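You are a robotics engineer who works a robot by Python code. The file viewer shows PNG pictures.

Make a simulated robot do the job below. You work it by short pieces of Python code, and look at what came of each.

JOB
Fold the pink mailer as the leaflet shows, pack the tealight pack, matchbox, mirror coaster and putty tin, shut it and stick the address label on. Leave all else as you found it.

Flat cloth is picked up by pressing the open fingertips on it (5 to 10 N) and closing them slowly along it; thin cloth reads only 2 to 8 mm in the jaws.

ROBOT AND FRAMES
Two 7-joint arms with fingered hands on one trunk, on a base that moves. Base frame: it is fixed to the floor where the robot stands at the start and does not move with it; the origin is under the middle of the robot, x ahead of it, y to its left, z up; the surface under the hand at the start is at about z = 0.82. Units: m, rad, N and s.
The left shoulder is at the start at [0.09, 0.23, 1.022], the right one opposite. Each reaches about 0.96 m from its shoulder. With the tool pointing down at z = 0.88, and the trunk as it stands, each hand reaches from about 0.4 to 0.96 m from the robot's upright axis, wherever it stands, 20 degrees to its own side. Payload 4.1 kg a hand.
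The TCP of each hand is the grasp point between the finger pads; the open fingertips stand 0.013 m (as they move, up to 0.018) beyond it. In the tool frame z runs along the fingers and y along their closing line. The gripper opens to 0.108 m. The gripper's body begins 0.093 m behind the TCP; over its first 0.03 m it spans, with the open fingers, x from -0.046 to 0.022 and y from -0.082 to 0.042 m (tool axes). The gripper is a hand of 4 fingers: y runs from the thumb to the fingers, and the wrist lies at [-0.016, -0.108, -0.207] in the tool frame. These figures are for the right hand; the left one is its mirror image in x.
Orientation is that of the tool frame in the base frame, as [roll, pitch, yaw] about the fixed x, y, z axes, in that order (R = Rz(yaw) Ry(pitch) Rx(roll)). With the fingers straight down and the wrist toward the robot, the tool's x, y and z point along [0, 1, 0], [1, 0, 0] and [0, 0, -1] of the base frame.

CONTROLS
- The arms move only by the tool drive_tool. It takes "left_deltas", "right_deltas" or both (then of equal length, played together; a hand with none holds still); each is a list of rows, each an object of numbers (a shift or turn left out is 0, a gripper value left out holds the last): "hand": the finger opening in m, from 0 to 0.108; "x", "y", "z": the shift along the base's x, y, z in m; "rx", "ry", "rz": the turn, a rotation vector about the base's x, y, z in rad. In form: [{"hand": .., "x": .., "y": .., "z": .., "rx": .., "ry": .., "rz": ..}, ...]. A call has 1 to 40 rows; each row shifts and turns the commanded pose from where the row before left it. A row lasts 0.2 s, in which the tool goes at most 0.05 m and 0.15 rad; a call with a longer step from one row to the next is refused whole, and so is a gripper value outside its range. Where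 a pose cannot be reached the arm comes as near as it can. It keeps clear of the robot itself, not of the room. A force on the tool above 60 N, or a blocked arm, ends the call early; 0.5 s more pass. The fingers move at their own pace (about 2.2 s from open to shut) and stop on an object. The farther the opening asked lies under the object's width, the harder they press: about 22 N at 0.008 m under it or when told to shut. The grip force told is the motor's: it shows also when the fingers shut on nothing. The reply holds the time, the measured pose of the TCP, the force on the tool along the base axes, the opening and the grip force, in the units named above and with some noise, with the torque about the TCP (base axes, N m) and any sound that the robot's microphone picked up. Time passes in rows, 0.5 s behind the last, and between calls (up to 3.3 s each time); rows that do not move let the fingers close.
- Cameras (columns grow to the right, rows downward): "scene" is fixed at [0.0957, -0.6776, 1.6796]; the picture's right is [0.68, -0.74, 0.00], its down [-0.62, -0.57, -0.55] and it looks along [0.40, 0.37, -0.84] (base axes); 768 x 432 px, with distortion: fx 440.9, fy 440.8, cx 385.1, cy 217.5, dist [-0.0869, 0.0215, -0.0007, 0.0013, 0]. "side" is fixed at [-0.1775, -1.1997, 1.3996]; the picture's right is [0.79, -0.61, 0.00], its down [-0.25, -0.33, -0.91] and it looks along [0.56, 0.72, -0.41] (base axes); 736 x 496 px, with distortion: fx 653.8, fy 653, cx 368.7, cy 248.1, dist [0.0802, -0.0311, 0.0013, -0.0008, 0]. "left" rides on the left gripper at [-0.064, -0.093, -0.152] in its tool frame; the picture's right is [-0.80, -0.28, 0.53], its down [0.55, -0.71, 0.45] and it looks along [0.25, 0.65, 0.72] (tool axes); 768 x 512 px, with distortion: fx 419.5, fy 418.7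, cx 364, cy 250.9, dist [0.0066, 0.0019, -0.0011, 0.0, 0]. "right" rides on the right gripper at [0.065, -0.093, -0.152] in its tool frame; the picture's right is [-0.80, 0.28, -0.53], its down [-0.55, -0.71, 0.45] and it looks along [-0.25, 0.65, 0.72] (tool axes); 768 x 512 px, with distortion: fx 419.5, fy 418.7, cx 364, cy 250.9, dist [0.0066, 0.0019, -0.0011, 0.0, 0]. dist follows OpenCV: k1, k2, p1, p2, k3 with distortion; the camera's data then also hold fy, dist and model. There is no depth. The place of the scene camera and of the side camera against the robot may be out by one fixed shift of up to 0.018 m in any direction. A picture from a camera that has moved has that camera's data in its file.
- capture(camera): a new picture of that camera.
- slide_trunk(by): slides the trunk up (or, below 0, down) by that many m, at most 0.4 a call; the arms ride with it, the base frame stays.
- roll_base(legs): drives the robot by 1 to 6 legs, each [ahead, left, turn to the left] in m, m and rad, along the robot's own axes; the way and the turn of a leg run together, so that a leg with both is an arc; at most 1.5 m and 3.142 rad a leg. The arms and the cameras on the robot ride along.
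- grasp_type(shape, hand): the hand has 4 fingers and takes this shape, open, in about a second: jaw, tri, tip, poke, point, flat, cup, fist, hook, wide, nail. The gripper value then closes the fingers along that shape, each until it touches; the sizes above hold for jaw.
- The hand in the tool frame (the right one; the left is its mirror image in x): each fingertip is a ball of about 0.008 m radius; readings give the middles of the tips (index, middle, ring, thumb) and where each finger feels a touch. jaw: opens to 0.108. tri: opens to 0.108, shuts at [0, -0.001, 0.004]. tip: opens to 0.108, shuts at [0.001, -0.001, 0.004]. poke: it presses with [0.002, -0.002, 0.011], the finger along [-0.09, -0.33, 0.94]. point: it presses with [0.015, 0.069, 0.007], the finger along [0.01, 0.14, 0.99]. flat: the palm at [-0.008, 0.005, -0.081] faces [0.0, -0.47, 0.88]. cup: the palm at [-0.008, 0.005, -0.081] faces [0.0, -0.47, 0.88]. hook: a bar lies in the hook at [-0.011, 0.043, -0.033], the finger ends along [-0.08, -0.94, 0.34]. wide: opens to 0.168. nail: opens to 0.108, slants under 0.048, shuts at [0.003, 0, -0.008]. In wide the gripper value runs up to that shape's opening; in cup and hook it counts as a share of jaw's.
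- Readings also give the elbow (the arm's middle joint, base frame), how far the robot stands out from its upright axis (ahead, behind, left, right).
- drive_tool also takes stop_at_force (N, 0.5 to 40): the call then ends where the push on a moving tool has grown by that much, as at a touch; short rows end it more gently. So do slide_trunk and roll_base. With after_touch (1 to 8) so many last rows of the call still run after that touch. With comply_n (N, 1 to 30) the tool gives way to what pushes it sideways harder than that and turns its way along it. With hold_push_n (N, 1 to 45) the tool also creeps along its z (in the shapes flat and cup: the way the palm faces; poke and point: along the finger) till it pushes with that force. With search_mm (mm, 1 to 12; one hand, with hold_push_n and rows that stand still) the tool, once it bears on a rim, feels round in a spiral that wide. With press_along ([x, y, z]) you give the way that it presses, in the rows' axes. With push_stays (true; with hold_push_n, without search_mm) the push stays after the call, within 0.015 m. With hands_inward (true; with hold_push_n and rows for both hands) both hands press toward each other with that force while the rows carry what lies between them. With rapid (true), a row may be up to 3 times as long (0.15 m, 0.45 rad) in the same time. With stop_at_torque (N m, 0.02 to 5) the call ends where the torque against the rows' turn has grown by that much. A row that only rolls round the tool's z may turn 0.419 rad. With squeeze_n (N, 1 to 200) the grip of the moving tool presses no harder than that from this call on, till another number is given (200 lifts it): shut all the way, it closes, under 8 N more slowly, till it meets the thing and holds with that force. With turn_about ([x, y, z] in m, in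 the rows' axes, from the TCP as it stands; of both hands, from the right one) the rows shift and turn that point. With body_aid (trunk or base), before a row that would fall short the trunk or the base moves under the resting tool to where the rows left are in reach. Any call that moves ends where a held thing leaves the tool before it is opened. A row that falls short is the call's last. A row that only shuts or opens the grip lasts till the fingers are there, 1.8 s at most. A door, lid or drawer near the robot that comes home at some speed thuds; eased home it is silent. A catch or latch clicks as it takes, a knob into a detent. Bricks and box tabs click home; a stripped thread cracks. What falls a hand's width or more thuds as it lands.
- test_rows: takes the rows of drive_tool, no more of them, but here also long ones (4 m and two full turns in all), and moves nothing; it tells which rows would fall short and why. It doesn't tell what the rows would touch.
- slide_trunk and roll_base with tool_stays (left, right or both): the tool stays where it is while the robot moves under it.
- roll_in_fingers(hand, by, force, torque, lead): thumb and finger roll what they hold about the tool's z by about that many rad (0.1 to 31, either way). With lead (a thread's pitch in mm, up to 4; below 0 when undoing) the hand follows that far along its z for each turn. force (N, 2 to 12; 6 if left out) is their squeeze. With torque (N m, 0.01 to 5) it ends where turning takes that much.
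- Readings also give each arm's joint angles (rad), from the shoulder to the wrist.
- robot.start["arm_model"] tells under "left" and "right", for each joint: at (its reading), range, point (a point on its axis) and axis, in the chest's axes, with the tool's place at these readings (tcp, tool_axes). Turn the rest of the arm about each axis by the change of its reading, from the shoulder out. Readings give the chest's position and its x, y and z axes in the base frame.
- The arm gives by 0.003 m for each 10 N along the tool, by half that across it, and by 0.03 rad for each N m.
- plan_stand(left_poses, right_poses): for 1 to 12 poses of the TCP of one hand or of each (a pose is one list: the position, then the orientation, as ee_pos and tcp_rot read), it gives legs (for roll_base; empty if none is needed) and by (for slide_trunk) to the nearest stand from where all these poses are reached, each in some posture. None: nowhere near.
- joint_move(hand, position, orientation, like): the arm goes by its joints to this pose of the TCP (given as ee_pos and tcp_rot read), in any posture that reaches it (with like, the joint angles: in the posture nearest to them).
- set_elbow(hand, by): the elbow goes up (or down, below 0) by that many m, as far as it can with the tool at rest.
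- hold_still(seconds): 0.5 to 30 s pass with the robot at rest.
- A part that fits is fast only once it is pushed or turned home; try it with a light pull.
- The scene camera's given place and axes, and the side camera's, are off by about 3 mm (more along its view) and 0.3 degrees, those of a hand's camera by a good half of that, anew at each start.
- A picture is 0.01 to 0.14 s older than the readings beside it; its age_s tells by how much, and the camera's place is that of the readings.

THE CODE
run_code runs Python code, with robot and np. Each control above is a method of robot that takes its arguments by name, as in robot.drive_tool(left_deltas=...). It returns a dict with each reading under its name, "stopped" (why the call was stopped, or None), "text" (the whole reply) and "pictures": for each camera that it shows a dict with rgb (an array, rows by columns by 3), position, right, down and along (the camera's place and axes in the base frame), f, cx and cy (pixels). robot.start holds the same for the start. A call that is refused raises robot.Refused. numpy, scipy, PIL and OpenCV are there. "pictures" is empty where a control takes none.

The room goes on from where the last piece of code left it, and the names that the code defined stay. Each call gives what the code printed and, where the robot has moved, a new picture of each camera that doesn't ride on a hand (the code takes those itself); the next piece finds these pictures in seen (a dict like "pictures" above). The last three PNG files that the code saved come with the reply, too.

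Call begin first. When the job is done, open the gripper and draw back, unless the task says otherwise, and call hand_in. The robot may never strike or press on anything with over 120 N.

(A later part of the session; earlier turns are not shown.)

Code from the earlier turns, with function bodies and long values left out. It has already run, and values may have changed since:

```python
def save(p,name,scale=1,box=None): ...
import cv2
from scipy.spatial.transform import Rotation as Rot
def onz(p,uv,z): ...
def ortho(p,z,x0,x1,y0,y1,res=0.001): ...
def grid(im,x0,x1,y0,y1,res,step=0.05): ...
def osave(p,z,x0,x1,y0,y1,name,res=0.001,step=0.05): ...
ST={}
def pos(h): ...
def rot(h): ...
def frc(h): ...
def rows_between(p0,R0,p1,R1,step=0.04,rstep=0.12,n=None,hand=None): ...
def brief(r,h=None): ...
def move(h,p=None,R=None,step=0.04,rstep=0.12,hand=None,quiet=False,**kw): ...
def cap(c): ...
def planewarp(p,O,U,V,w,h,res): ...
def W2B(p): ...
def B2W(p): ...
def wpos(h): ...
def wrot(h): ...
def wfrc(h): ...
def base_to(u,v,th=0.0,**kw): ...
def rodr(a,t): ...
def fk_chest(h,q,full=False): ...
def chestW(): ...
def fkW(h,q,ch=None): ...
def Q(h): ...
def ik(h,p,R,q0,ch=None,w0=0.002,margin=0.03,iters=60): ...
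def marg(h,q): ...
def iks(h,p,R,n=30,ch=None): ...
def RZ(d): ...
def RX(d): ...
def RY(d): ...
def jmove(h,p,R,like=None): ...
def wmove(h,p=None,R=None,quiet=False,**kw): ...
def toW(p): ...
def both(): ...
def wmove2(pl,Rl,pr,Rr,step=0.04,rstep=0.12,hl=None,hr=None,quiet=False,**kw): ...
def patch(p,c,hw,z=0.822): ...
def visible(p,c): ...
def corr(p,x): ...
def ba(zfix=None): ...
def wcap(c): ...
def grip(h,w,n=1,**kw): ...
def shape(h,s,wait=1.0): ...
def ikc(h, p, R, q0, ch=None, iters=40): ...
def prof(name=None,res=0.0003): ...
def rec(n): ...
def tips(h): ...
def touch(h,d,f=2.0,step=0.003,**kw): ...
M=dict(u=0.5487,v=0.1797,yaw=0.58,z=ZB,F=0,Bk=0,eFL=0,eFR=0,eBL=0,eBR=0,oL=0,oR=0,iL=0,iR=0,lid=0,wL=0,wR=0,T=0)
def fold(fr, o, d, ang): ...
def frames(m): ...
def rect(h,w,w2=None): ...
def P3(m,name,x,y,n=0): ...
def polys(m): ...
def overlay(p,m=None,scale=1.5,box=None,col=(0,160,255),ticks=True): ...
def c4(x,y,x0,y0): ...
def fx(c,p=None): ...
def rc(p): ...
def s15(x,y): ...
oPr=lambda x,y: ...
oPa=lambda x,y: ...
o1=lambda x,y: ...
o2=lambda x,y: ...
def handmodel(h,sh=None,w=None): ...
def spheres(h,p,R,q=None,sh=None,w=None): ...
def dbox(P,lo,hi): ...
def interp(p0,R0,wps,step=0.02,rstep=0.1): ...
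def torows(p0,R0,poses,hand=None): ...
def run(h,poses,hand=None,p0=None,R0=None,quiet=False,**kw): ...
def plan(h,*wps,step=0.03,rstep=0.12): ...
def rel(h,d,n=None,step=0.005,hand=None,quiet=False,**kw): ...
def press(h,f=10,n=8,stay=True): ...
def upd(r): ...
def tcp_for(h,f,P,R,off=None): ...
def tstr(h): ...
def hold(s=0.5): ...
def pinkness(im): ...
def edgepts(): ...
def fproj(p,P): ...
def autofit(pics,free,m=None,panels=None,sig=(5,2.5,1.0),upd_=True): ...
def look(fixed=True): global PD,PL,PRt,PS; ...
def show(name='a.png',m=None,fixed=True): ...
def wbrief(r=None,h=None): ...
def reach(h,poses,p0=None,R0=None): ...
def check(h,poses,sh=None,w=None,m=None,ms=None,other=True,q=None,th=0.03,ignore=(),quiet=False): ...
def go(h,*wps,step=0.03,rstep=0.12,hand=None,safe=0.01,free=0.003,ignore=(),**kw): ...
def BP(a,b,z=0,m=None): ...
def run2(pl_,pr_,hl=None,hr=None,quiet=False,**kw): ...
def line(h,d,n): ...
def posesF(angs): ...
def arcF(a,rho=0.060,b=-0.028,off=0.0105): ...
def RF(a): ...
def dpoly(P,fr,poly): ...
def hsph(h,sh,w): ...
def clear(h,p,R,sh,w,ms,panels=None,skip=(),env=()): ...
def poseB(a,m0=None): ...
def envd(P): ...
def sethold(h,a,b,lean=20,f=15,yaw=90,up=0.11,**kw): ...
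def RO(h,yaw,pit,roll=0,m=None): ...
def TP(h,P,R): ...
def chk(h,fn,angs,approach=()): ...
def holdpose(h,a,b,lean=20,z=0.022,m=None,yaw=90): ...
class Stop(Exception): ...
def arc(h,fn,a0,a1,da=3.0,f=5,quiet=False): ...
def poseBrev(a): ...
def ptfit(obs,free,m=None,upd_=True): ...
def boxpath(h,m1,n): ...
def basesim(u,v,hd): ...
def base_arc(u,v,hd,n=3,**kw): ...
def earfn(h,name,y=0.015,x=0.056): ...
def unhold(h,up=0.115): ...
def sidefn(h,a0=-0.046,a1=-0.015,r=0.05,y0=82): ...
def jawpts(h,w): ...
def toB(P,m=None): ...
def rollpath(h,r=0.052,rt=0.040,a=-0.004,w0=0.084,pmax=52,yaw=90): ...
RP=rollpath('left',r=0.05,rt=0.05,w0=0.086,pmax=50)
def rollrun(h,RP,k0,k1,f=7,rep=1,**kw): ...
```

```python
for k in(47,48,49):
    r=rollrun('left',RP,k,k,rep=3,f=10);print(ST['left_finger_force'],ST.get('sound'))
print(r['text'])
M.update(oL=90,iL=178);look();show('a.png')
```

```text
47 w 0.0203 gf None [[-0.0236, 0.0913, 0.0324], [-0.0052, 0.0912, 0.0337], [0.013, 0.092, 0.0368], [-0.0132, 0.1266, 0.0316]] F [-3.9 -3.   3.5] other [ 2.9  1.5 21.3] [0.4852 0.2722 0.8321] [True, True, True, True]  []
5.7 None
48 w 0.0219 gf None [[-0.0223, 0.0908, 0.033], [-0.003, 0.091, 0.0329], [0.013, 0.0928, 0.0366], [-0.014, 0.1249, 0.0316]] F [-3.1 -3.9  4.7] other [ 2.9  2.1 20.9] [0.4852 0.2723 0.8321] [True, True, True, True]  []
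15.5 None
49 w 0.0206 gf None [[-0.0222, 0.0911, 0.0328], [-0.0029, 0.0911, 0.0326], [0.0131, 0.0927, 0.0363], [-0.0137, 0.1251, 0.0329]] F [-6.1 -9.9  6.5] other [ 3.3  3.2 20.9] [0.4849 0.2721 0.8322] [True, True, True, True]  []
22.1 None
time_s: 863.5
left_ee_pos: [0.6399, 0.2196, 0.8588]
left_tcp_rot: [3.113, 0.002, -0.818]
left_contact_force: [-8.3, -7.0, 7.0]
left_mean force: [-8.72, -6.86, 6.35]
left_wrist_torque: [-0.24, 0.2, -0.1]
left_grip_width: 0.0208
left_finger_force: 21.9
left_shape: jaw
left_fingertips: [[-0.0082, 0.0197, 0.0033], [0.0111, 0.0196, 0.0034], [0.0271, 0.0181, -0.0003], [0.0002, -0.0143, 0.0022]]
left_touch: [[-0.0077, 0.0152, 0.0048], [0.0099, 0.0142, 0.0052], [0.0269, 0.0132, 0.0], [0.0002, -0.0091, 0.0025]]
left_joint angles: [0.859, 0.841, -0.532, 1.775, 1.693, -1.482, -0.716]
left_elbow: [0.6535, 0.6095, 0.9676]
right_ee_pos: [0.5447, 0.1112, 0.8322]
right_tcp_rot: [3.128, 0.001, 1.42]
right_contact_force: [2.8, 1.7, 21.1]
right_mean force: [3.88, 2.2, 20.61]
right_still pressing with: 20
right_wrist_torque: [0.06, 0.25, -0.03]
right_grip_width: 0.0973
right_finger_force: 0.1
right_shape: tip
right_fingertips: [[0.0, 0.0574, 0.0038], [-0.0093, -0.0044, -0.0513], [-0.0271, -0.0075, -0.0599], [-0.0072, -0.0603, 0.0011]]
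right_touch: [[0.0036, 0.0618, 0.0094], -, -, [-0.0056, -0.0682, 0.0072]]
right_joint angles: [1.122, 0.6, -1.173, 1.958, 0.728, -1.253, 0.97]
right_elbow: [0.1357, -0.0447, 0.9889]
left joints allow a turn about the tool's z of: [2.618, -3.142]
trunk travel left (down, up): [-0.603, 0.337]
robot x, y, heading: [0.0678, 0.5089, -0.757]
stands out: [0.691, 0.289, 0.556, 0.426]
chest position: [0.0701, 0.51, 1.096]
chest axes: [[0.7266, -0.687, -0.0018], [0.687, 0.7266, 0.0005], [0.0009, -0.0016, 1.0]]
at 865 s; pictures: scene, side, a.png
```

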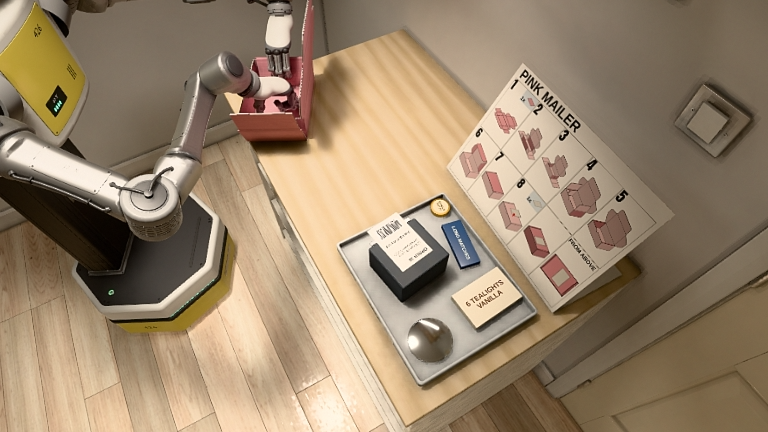

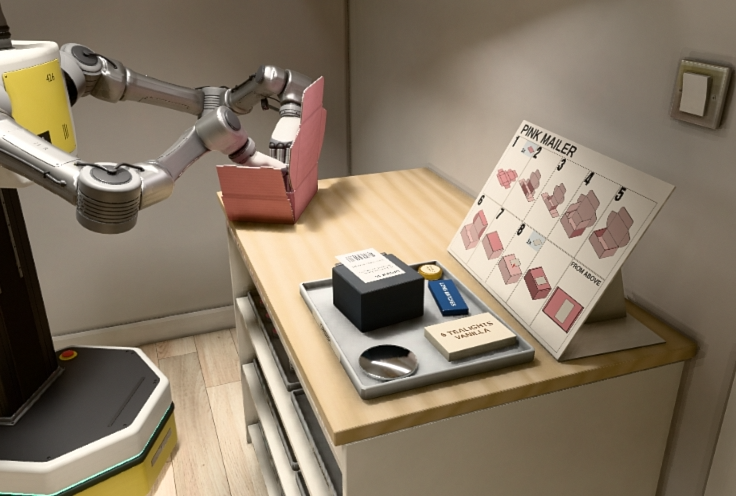

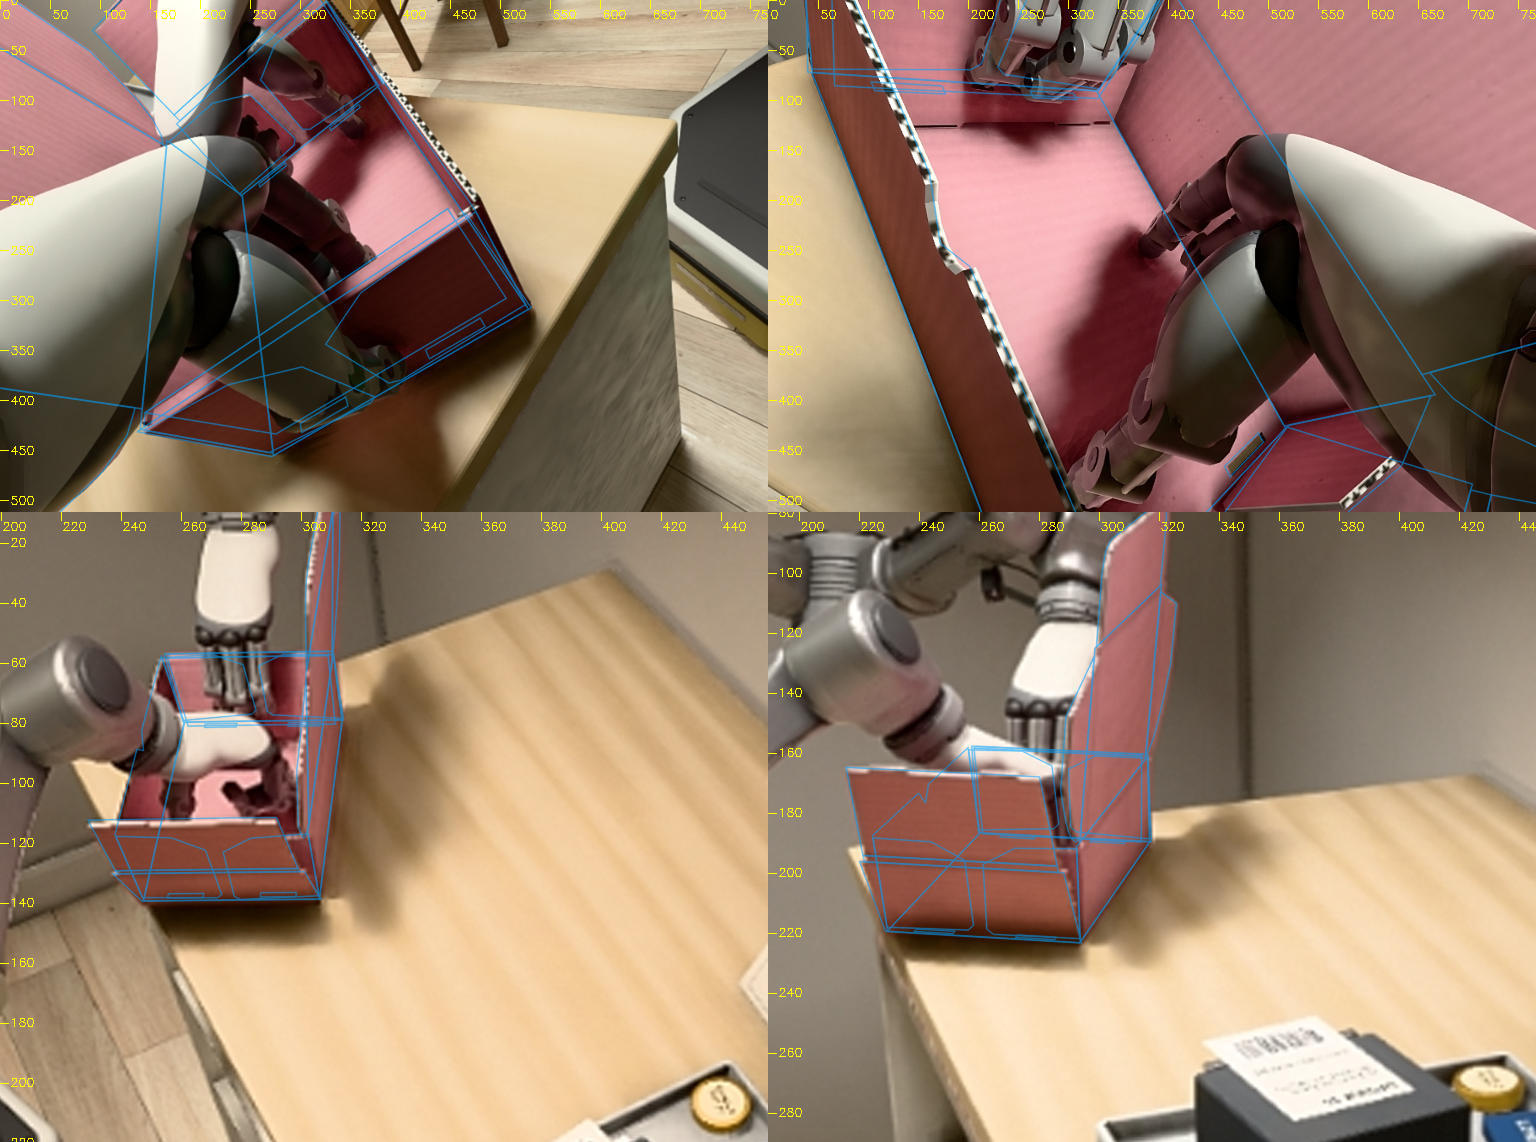

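```python
def crop(p,box,s=4,gam=0.7):
    im=p['rgb'][box[1]:box[3],box[0]:box[2]];im=cv2.resize(im,None,fx=s,fy=s,interpolation=cv2.INTER_CUBIC)
    return (255*(im/255.)**gam).astype(np.uint8)
def avgcap(cam,n=4):
    ps=[wcap(cam) for _ in range(n)];p=dict(ps[-1]);p['rgb']=np.mean([q['rgb'] for q in ps],0).round().astype(np.uint8);return p
PRt=avgcap('right');PL=avgcap('left')
save(crop(PRt,(110,40,400,170),5),'a.png')
save(np.hstack([crop(PL,(400,160,540,300),5,0.6),crop(PL,(110,330,250,470),5,0.6)]),'b.png')
for px in[(150,126),(190,126),(300,124),(343,123)]:
    print(px,toB(onz(PRt,px,M['z'])).round(4))
```

```text
(150, 126) [-0.0444  0.0892  0.    ]
(190, 126) [-0.0262  0.089   0.    ]
(300, 124) [0.0395 0.0897 0.    ]
(343, 123) [0.0738 0.0903 0.    ]
at 867 s; pictures: a.png, b.png
```

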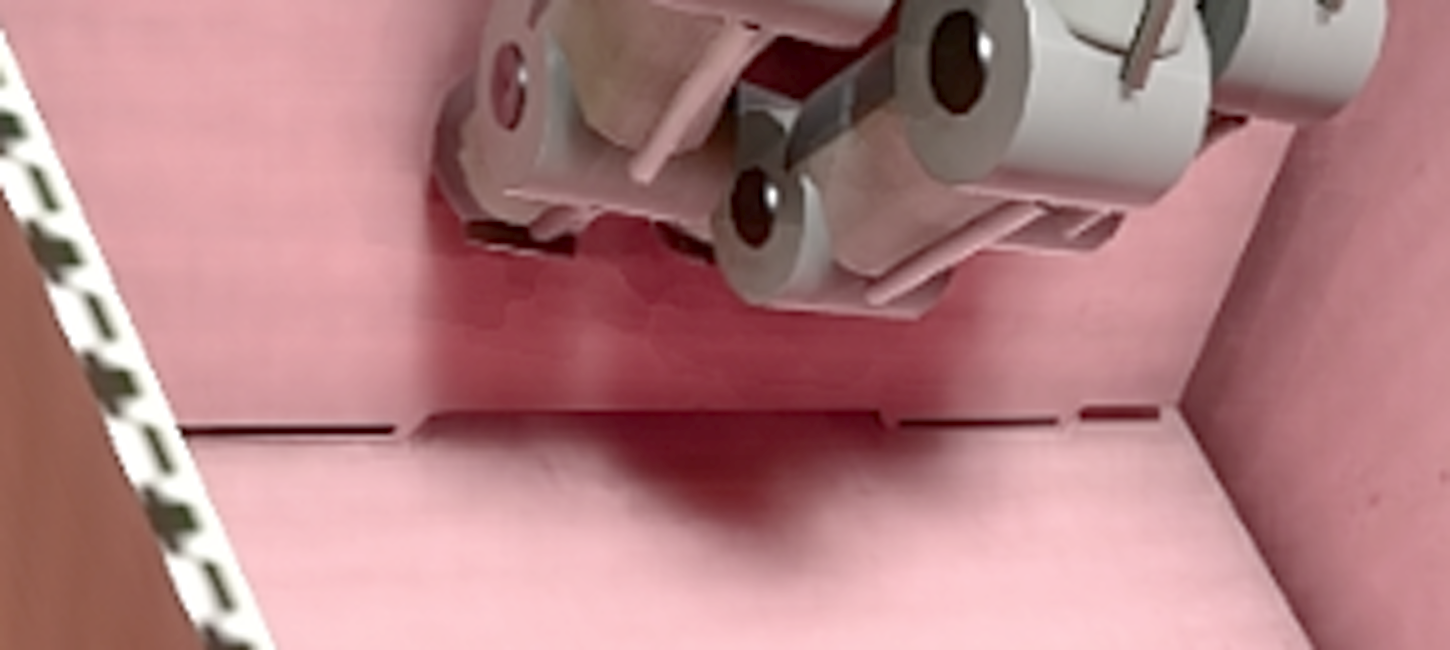

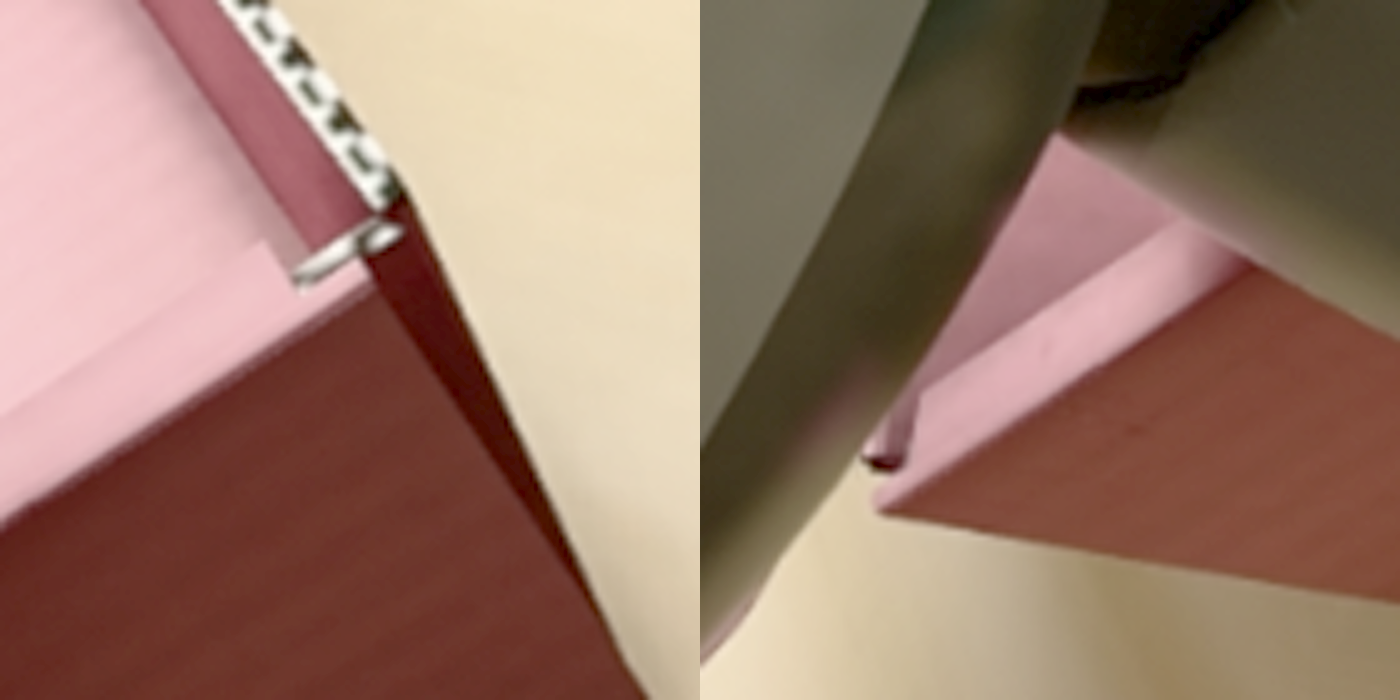

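```python
def pivot(h,C,rv_deg,d=(0,0,0),n=8,hand=None,**kw):
    p0,R0=wpos(h),wrot(h);ps=[]
    for i in range(n):
        f=(i+1)/n;Q_=Rot.from_rotvec(np.radians(np.array(rv_deg)*f));ps.append((C+Q_.apply(p0-C)+np.array(d)*f,Q_*R0))
    return run(h,ps,hand=hand,quiet=True,**kw)
try: Rot
except NameError:
    from scipy.spatial.transform import Rotation as Rot
ea=BP(1,0)-BP(0,0);eb=BP(0,1)-BP(0,0)
def rep(h,r):
    t=r['text'];hold(0.6);o='left' if h=='right' else 'right';F=wfrc(h)
    print('w',ST[h+'_grip_width'],'gf',ST[h+'_finger_force'],toB(tips(h)).round(4)[[0,1,3]].tolist(),'F',np.round([F@ea,F@eb,F[2]],1),'other',wfrc(o).round(1),(r['stopped'] or '')[:60],[l for l in t.split('\n') if 'short' in l or 'sound' in l.lower() or 'click' in l.lower()])
for k in range(3):
    r=pivot('left',tips('left')[3],-ea*3,d=np.array([0,0,0.0005])-eb*0.0004,n=4);rep('left',r)
```

```text
w 0.0202 gf 21.8 [[-0.0206, 0.0926, 0.0316], [-0.0043, 0.0924, 0.0329], [-0.0125, 0.1248, 0.0307]] F [-1.5 -7.5  4. ] other [ 2.4  1.9 20.9]  []
w 0.0202 gf 21.0 [[-0.0218, 0.0954, 0.0327], [-0.0028, 0.0948, 0.0322], [-0.0127, 0.1256, 0.0311]] F [-0.8 -7.7  1.7] other [ 1.2  1.5 20.3]  []
w 0.0197 gf 20.1 [[-0.0225, 0.0974, 0.0334], [-0.0021, 0.0971, 0.0338], [-0.0127, 0.1259, 0.0302]] F [-0.3 -3.8  0.5] other [ 1.4  1.4 21.3]  []
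at 875 s; pictures: scene, side
```

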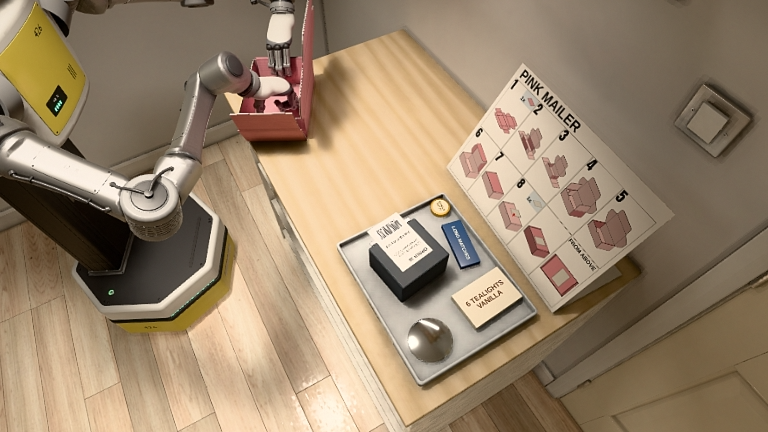

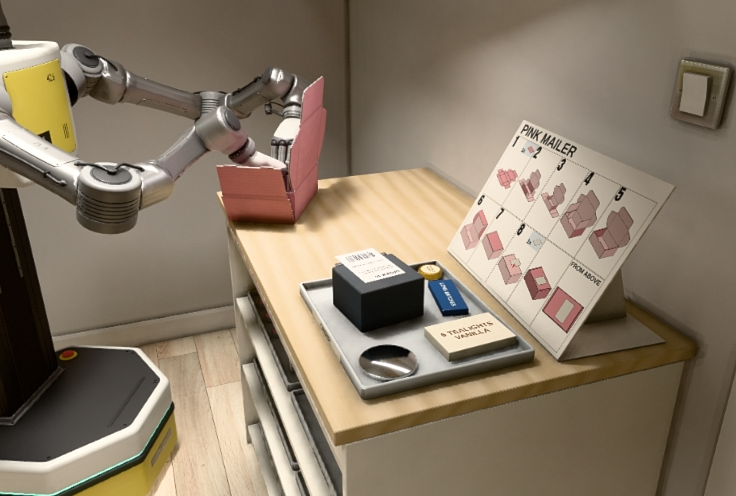

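```python
PRt=avgcap('right',2);a_=crop(PRt,(110,40,400,170),4)
for k in range(2):
    r=pivot('left',tips('left')[3],-ea*2.5,d=np.array([0,0,0.0003])+eb*0.0005,n=4,hand=0.008 if k else None);rep('left',r)
PRt=avgcap('right',2);save(np.vstack([a_,crop(PRt,(110,40,400,170),4)]),'a.png')
```

```text
w 0.0189 gf 18.6 [[-0.0219, 0.0989, 0.0341], [-0.0036, 0.0985, 0.0361], [-0.0145, 0.1258, 0.0316]] F [ 0.2 -3.5  0. ] other [ 0.   1.9 18.1]  []
w 0.0128 gf 15.9 [[-0.0217, 0.1042, 0.036], [-0.0037, 0.1047, 0.0367], [-0.0143, 0.1251, 0.0308]] F [1.3 1.  0.4] other [-0.9  1.  19. ]  []
at 882 s; pictures: scene, side, a.png
```

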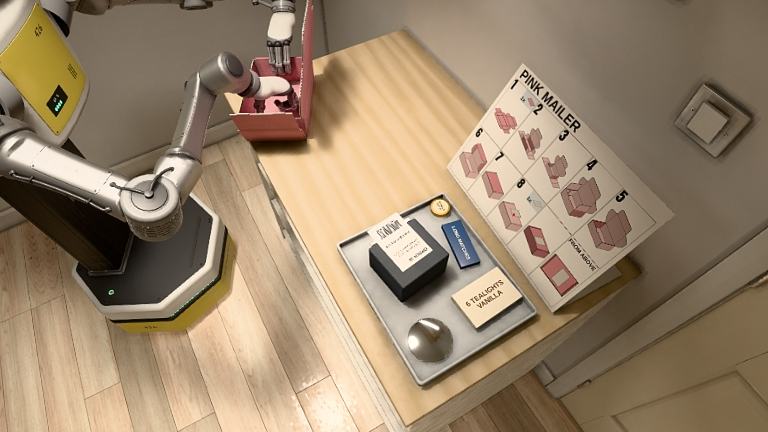

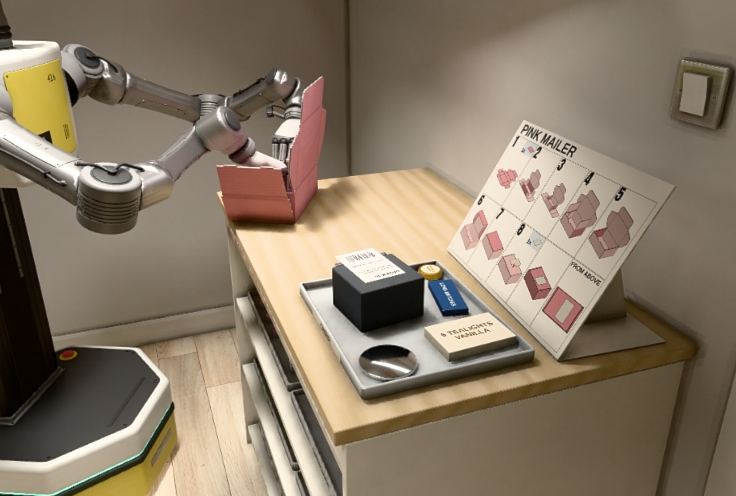

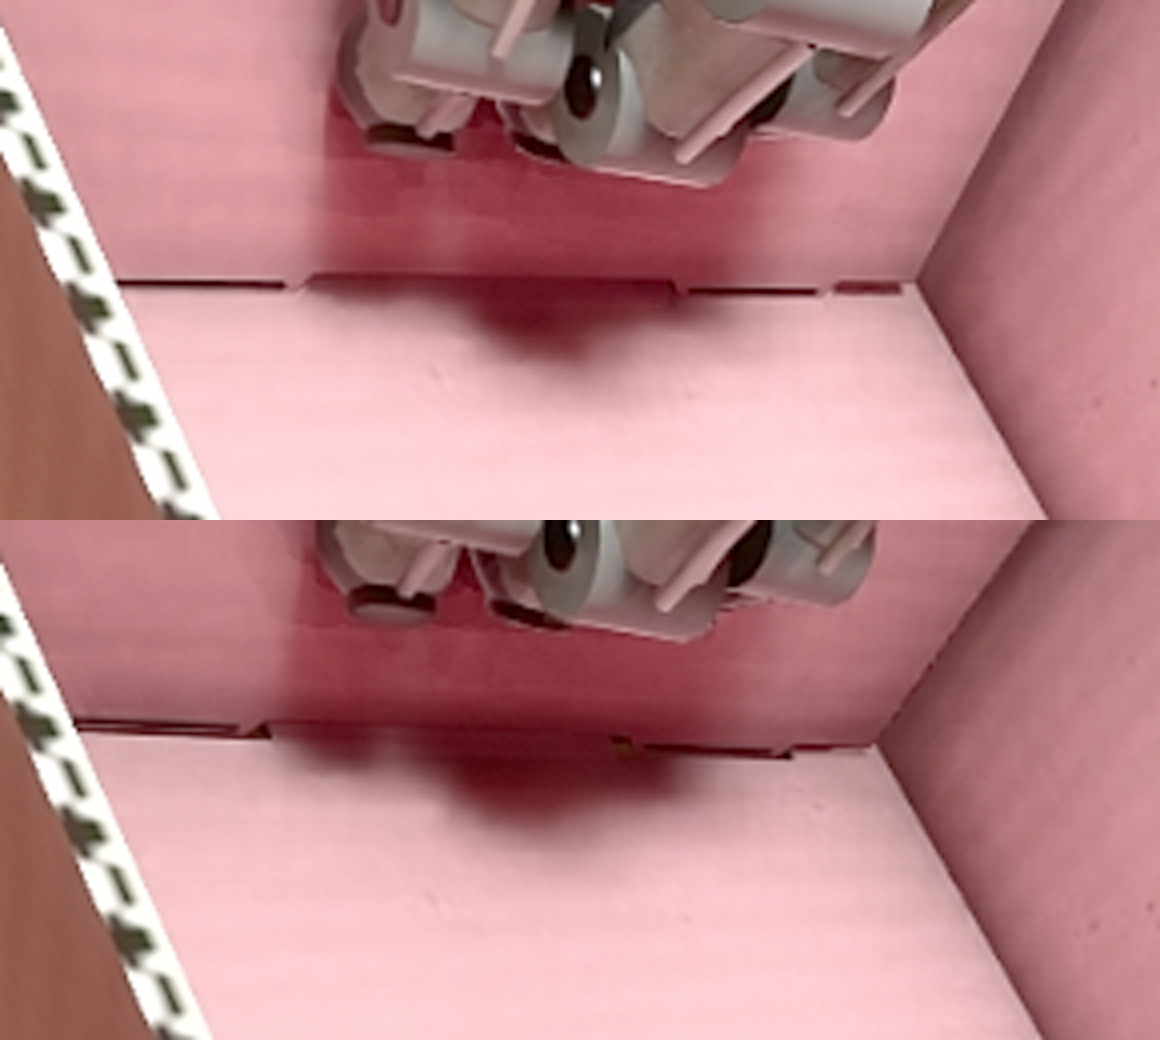

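```python
_upd0=upd
def upd(r):
    for l in r['text'].split('\n'):
        if any(s in l.lower() for s in('sound','click','thud','heard','microphone')): print('   >>>',l)
    return _upd0(r)
r=grip('left',0.0,n=3);rep('left',r)
for k in range(3):
    r=pivot('left',tips('left')[3],ea*4,d=np.array([0,0,-0.0003]),n=4);rep('left',r)
PRt=avgcap('right',2);save(crop(PRt,(110,40,400,170),4),'a.png')
```

```text
w 0.0077 gf 22.5 [[-0.0232, 0.1047, 0.0365], [-0.0046, 0.1033, 0.0374], [-0.0148, 0.1249, 0.0325]] F [ 1.7  0.5 -0.4] other [ 0.1  0.9 19.7]  []
   >>> heard: click, click
w 0.0075 gf 22.1 [[-0.023, 0.1045, 0.0355], [-0.003, 0.1039, 0.0368], [-0.0146, 0.1249, 0.0329]] F [-0.3  1.3  1.9] other [ 0.4 -0.4 19.5]  ['heard: click, click']
w 0.0072 gf 21.7 [[-0.023, 0.1058, 0.0325], [-0.0033, 0.1057, 0.0333], [-0.0146, 0.1264, 0.0314]] F [-0.4  1.5  3.3] other [-0.4  0.2 19.4]  []
w 0.0085 gf 22.4 [[-0.0223, 0.1039, 0.0318], [-0.0028, 0.1041, 0.0337], [-0.0137, 0.1244, 0.033]] F [-0.4  0.6  4.6] other [ 0.6  0.6 18.3]  []
at 892 s; pictures: scene, side, a.png
```

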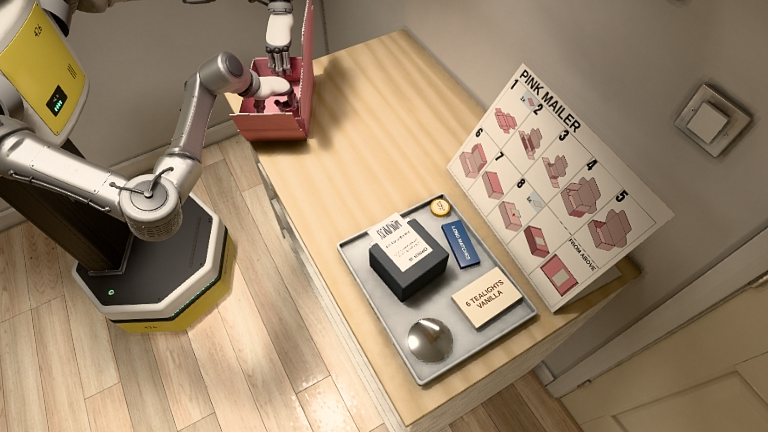

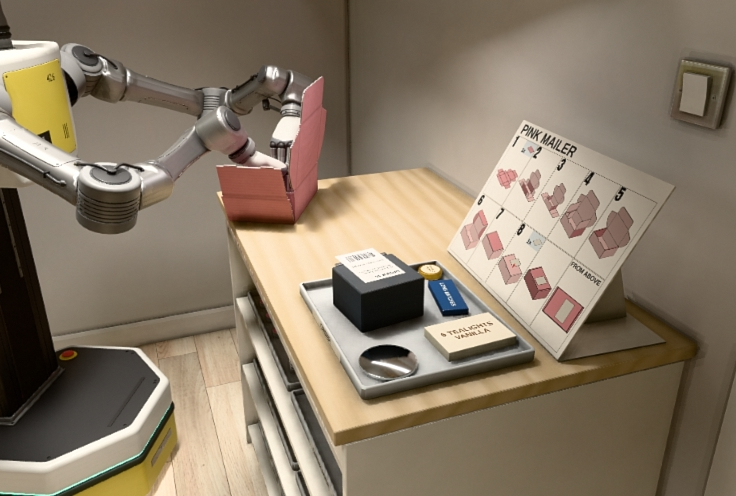

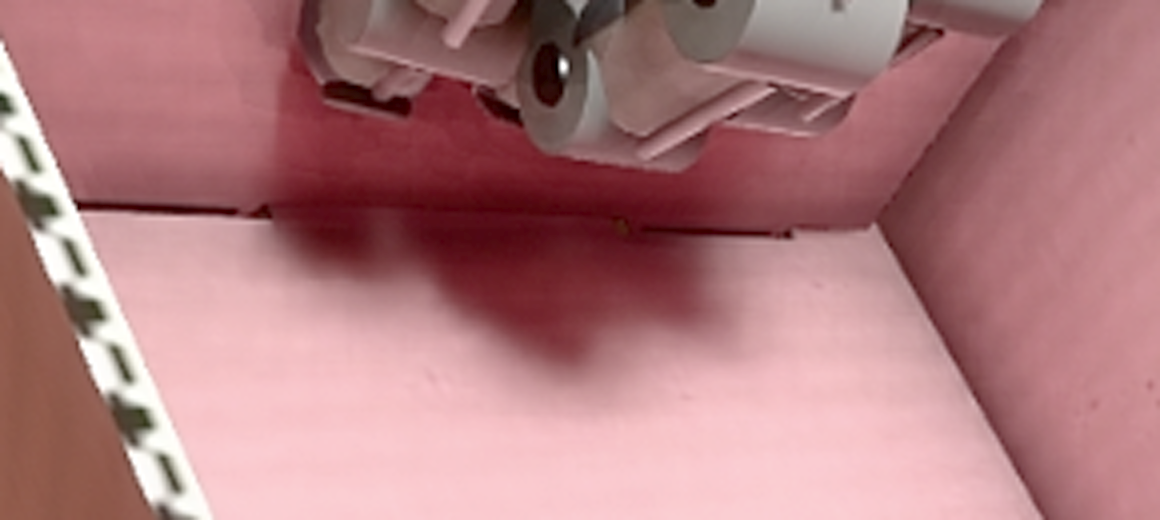

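```python
r=rel('left',[0,0,0.001],quiet=True)
r=grip('left',0.02,n=2);rep('left',r)
r=grip('left',0.035,n=2);rep('left',r)
M.update(oL=90,iL=180,eFL=90,eBL=90,F=89)
go('left',(wpos('left')+[0,0,0.09],None),(BP(-0.03,0.19,0.19),RO('left',70,10)),free=0.002)
look();show('a.png')
```

```text
>>> heard: click, click
w 0.0201 gf 0.0 [[-0.0206, 0.0969, 0.0306], [-0.0031, 0.0955, 0.0306], [-0.0125, 0.1323, 0.0299]] F [0.1 0.1 0.5] other [ 0.2  0.8 19.7]  ['heard: click, click']
w 0.0358 gf 0.0 [[-0.0211, 0.0889, 0.0312], [-0.0047, 0.0883, 0.0307], [-0.0111, 0.1389, 0.0291]] F [ 0.1  0.2 -0.3] other [-0.5  0.8 19.8]  []
  chk left n 7 jm 0.44  iL:12(idx1@0) oL:12(thumbTIP@0) eFL:13(thumbTIP@0) sL:14(idx1@0) eBL:19(thumbTIP@0)
L p [0.5671 0.4812 1.0143] y [-0.15 -0.97  0.17] z [-0.03 -0.17 -0.99] F [-0.4  0.5 -0.3] w 0.036 q [ 0.86  1.11 -0.27  1.9   1.86 -1.41 -0.39] touch []
at 901 s; pictures: scene, side, a.png
```

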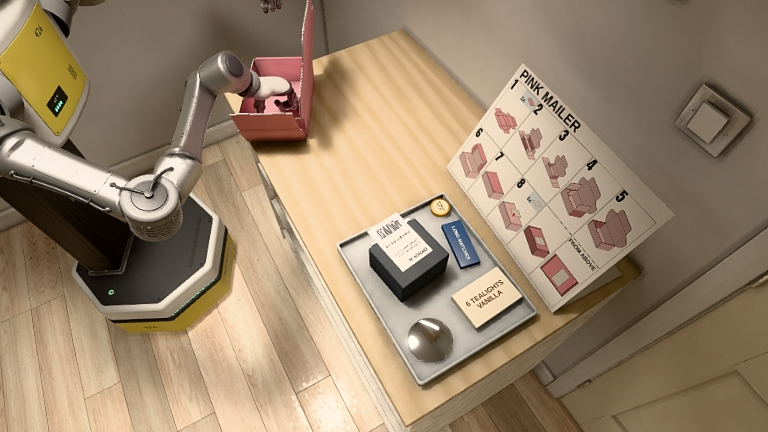

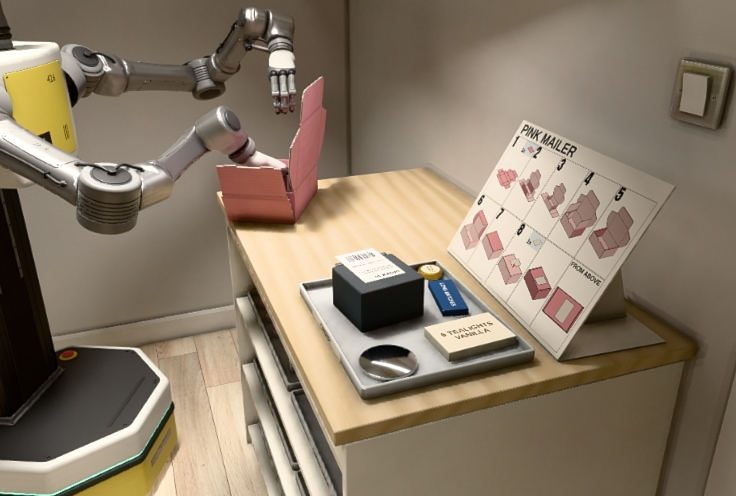

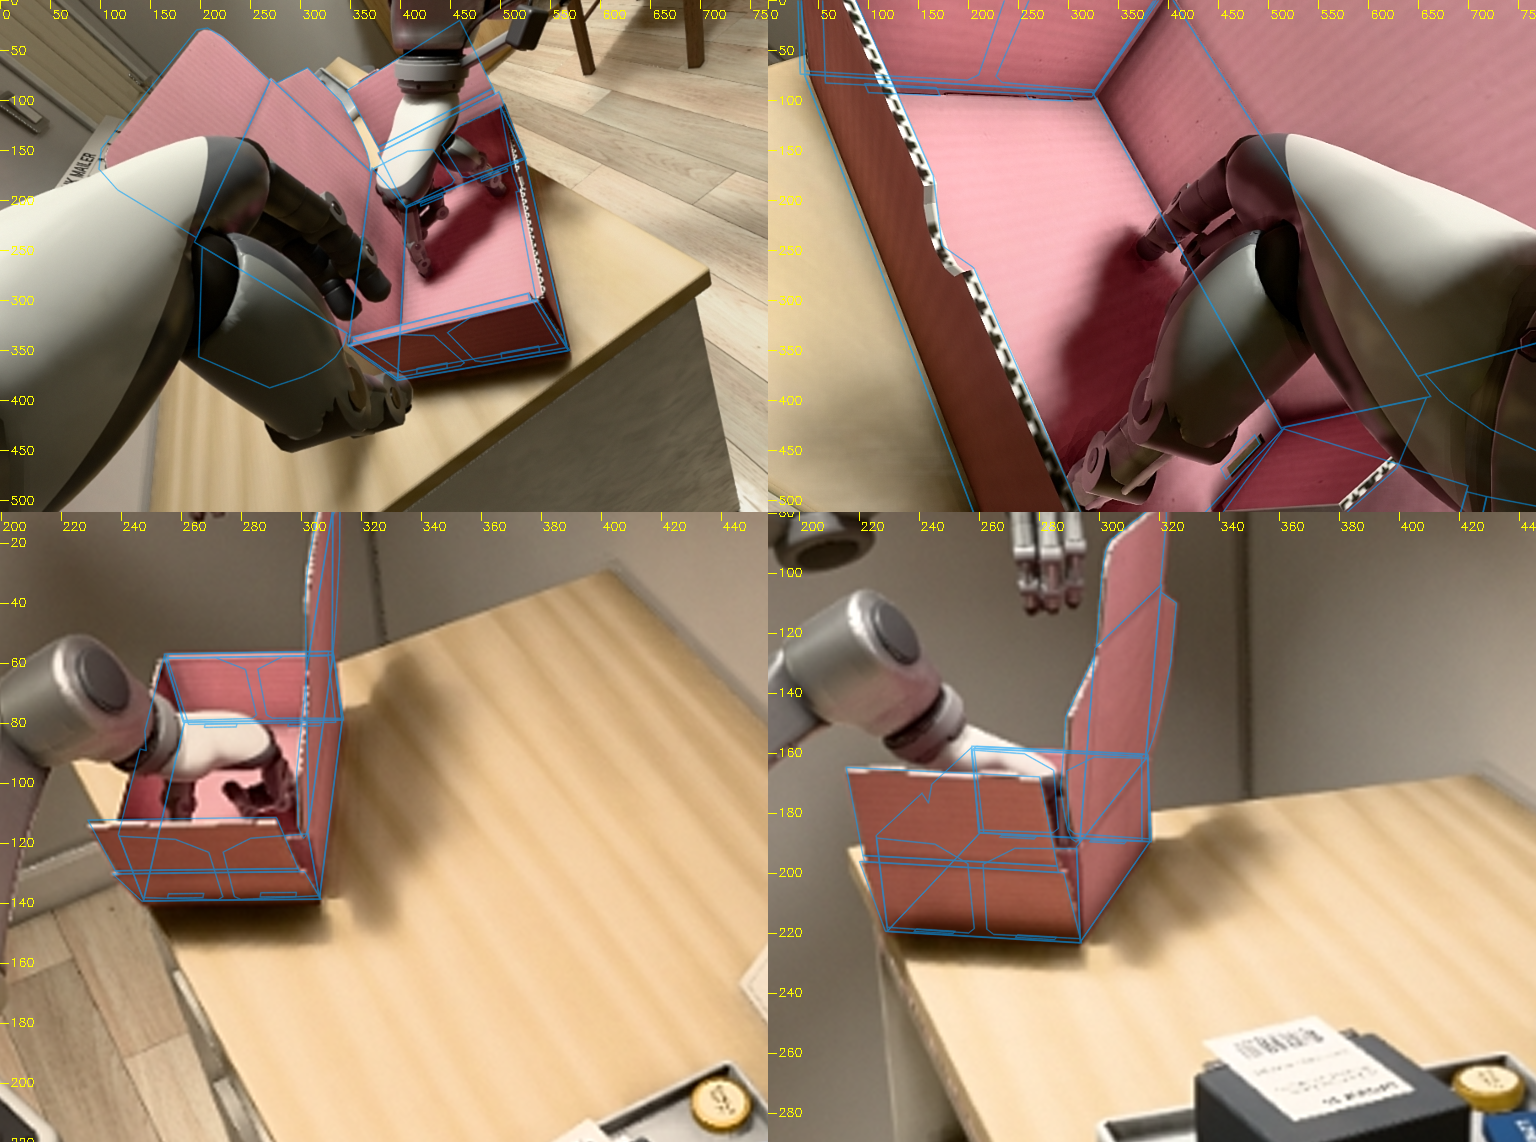

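```python
PRt=avgcap('right',4);save(crop(PRt,(100,60,350,130),6,0.6),'b.png')
unhold('right',up=0.19)
go('right',(BP(-0.02,-0.25,0.2),RO('right',75,25)))
shape('right','jaw',0);grip('right',0.086)
shape('left','tip',0);grip('left',0.108)
p,R=holdpose('left',0,0.035,0,yaw=38)
go('left',(p+[0,0,0.13],R))
look();autofit([PL,PRt,PS,PD],['u','v','yaw','oR','iR'],panels=['base','F','Bk','lid','oR','iR','T','wL','wR'],sig=(1.5,1.0));show('a.png')
```

```text
chk right n 6 jm 0.50  Bk:23(idxTIP@0) F:23(thumb2@0) lid:24(idxTIP@1)
R p [0.483  0.2725 1.0118] y [0.99 0.16 0.01] z [ 0.01 -0.   -1.  ] F [-0.6 -0.2 -0.9] w 0.1035 q [ 1.4   0.67 -0.98  2.01  1.09 -1.44  0.96] touch []
  chk right n 8 jm 0.33  iR:25(thumbTIP@2)
R p [0.3611 0.089  1.0242] y [0.63 0.65 0.42] z [ 0.3   0.3  -0.91] F [0.  0.2 0.4] w 0.1035 q [ 0.82  1.23 -0.44  2.08  1.94 -0.91 -0.36] touch []
  chk left n 6 jm 0.41  
L p [0.5183 0.3321 0.9761] y [ 0.39 -0.92  0.01] z [ 0.01 -0.01 -1.  ] F [ 0.5  0.9 -0.6] w 0.1052 q [ 1.05  0.86 -0.69  2.11  1.14 -1.43  0.57] touch []
fit {'u': 0.5006, 'v': 0.2981, 'yaw': -28.2, 'oR': 63.5, 'iR': 8.6} score 55.8
at 915 s; pictures: scene, side, b.png, a.png
```

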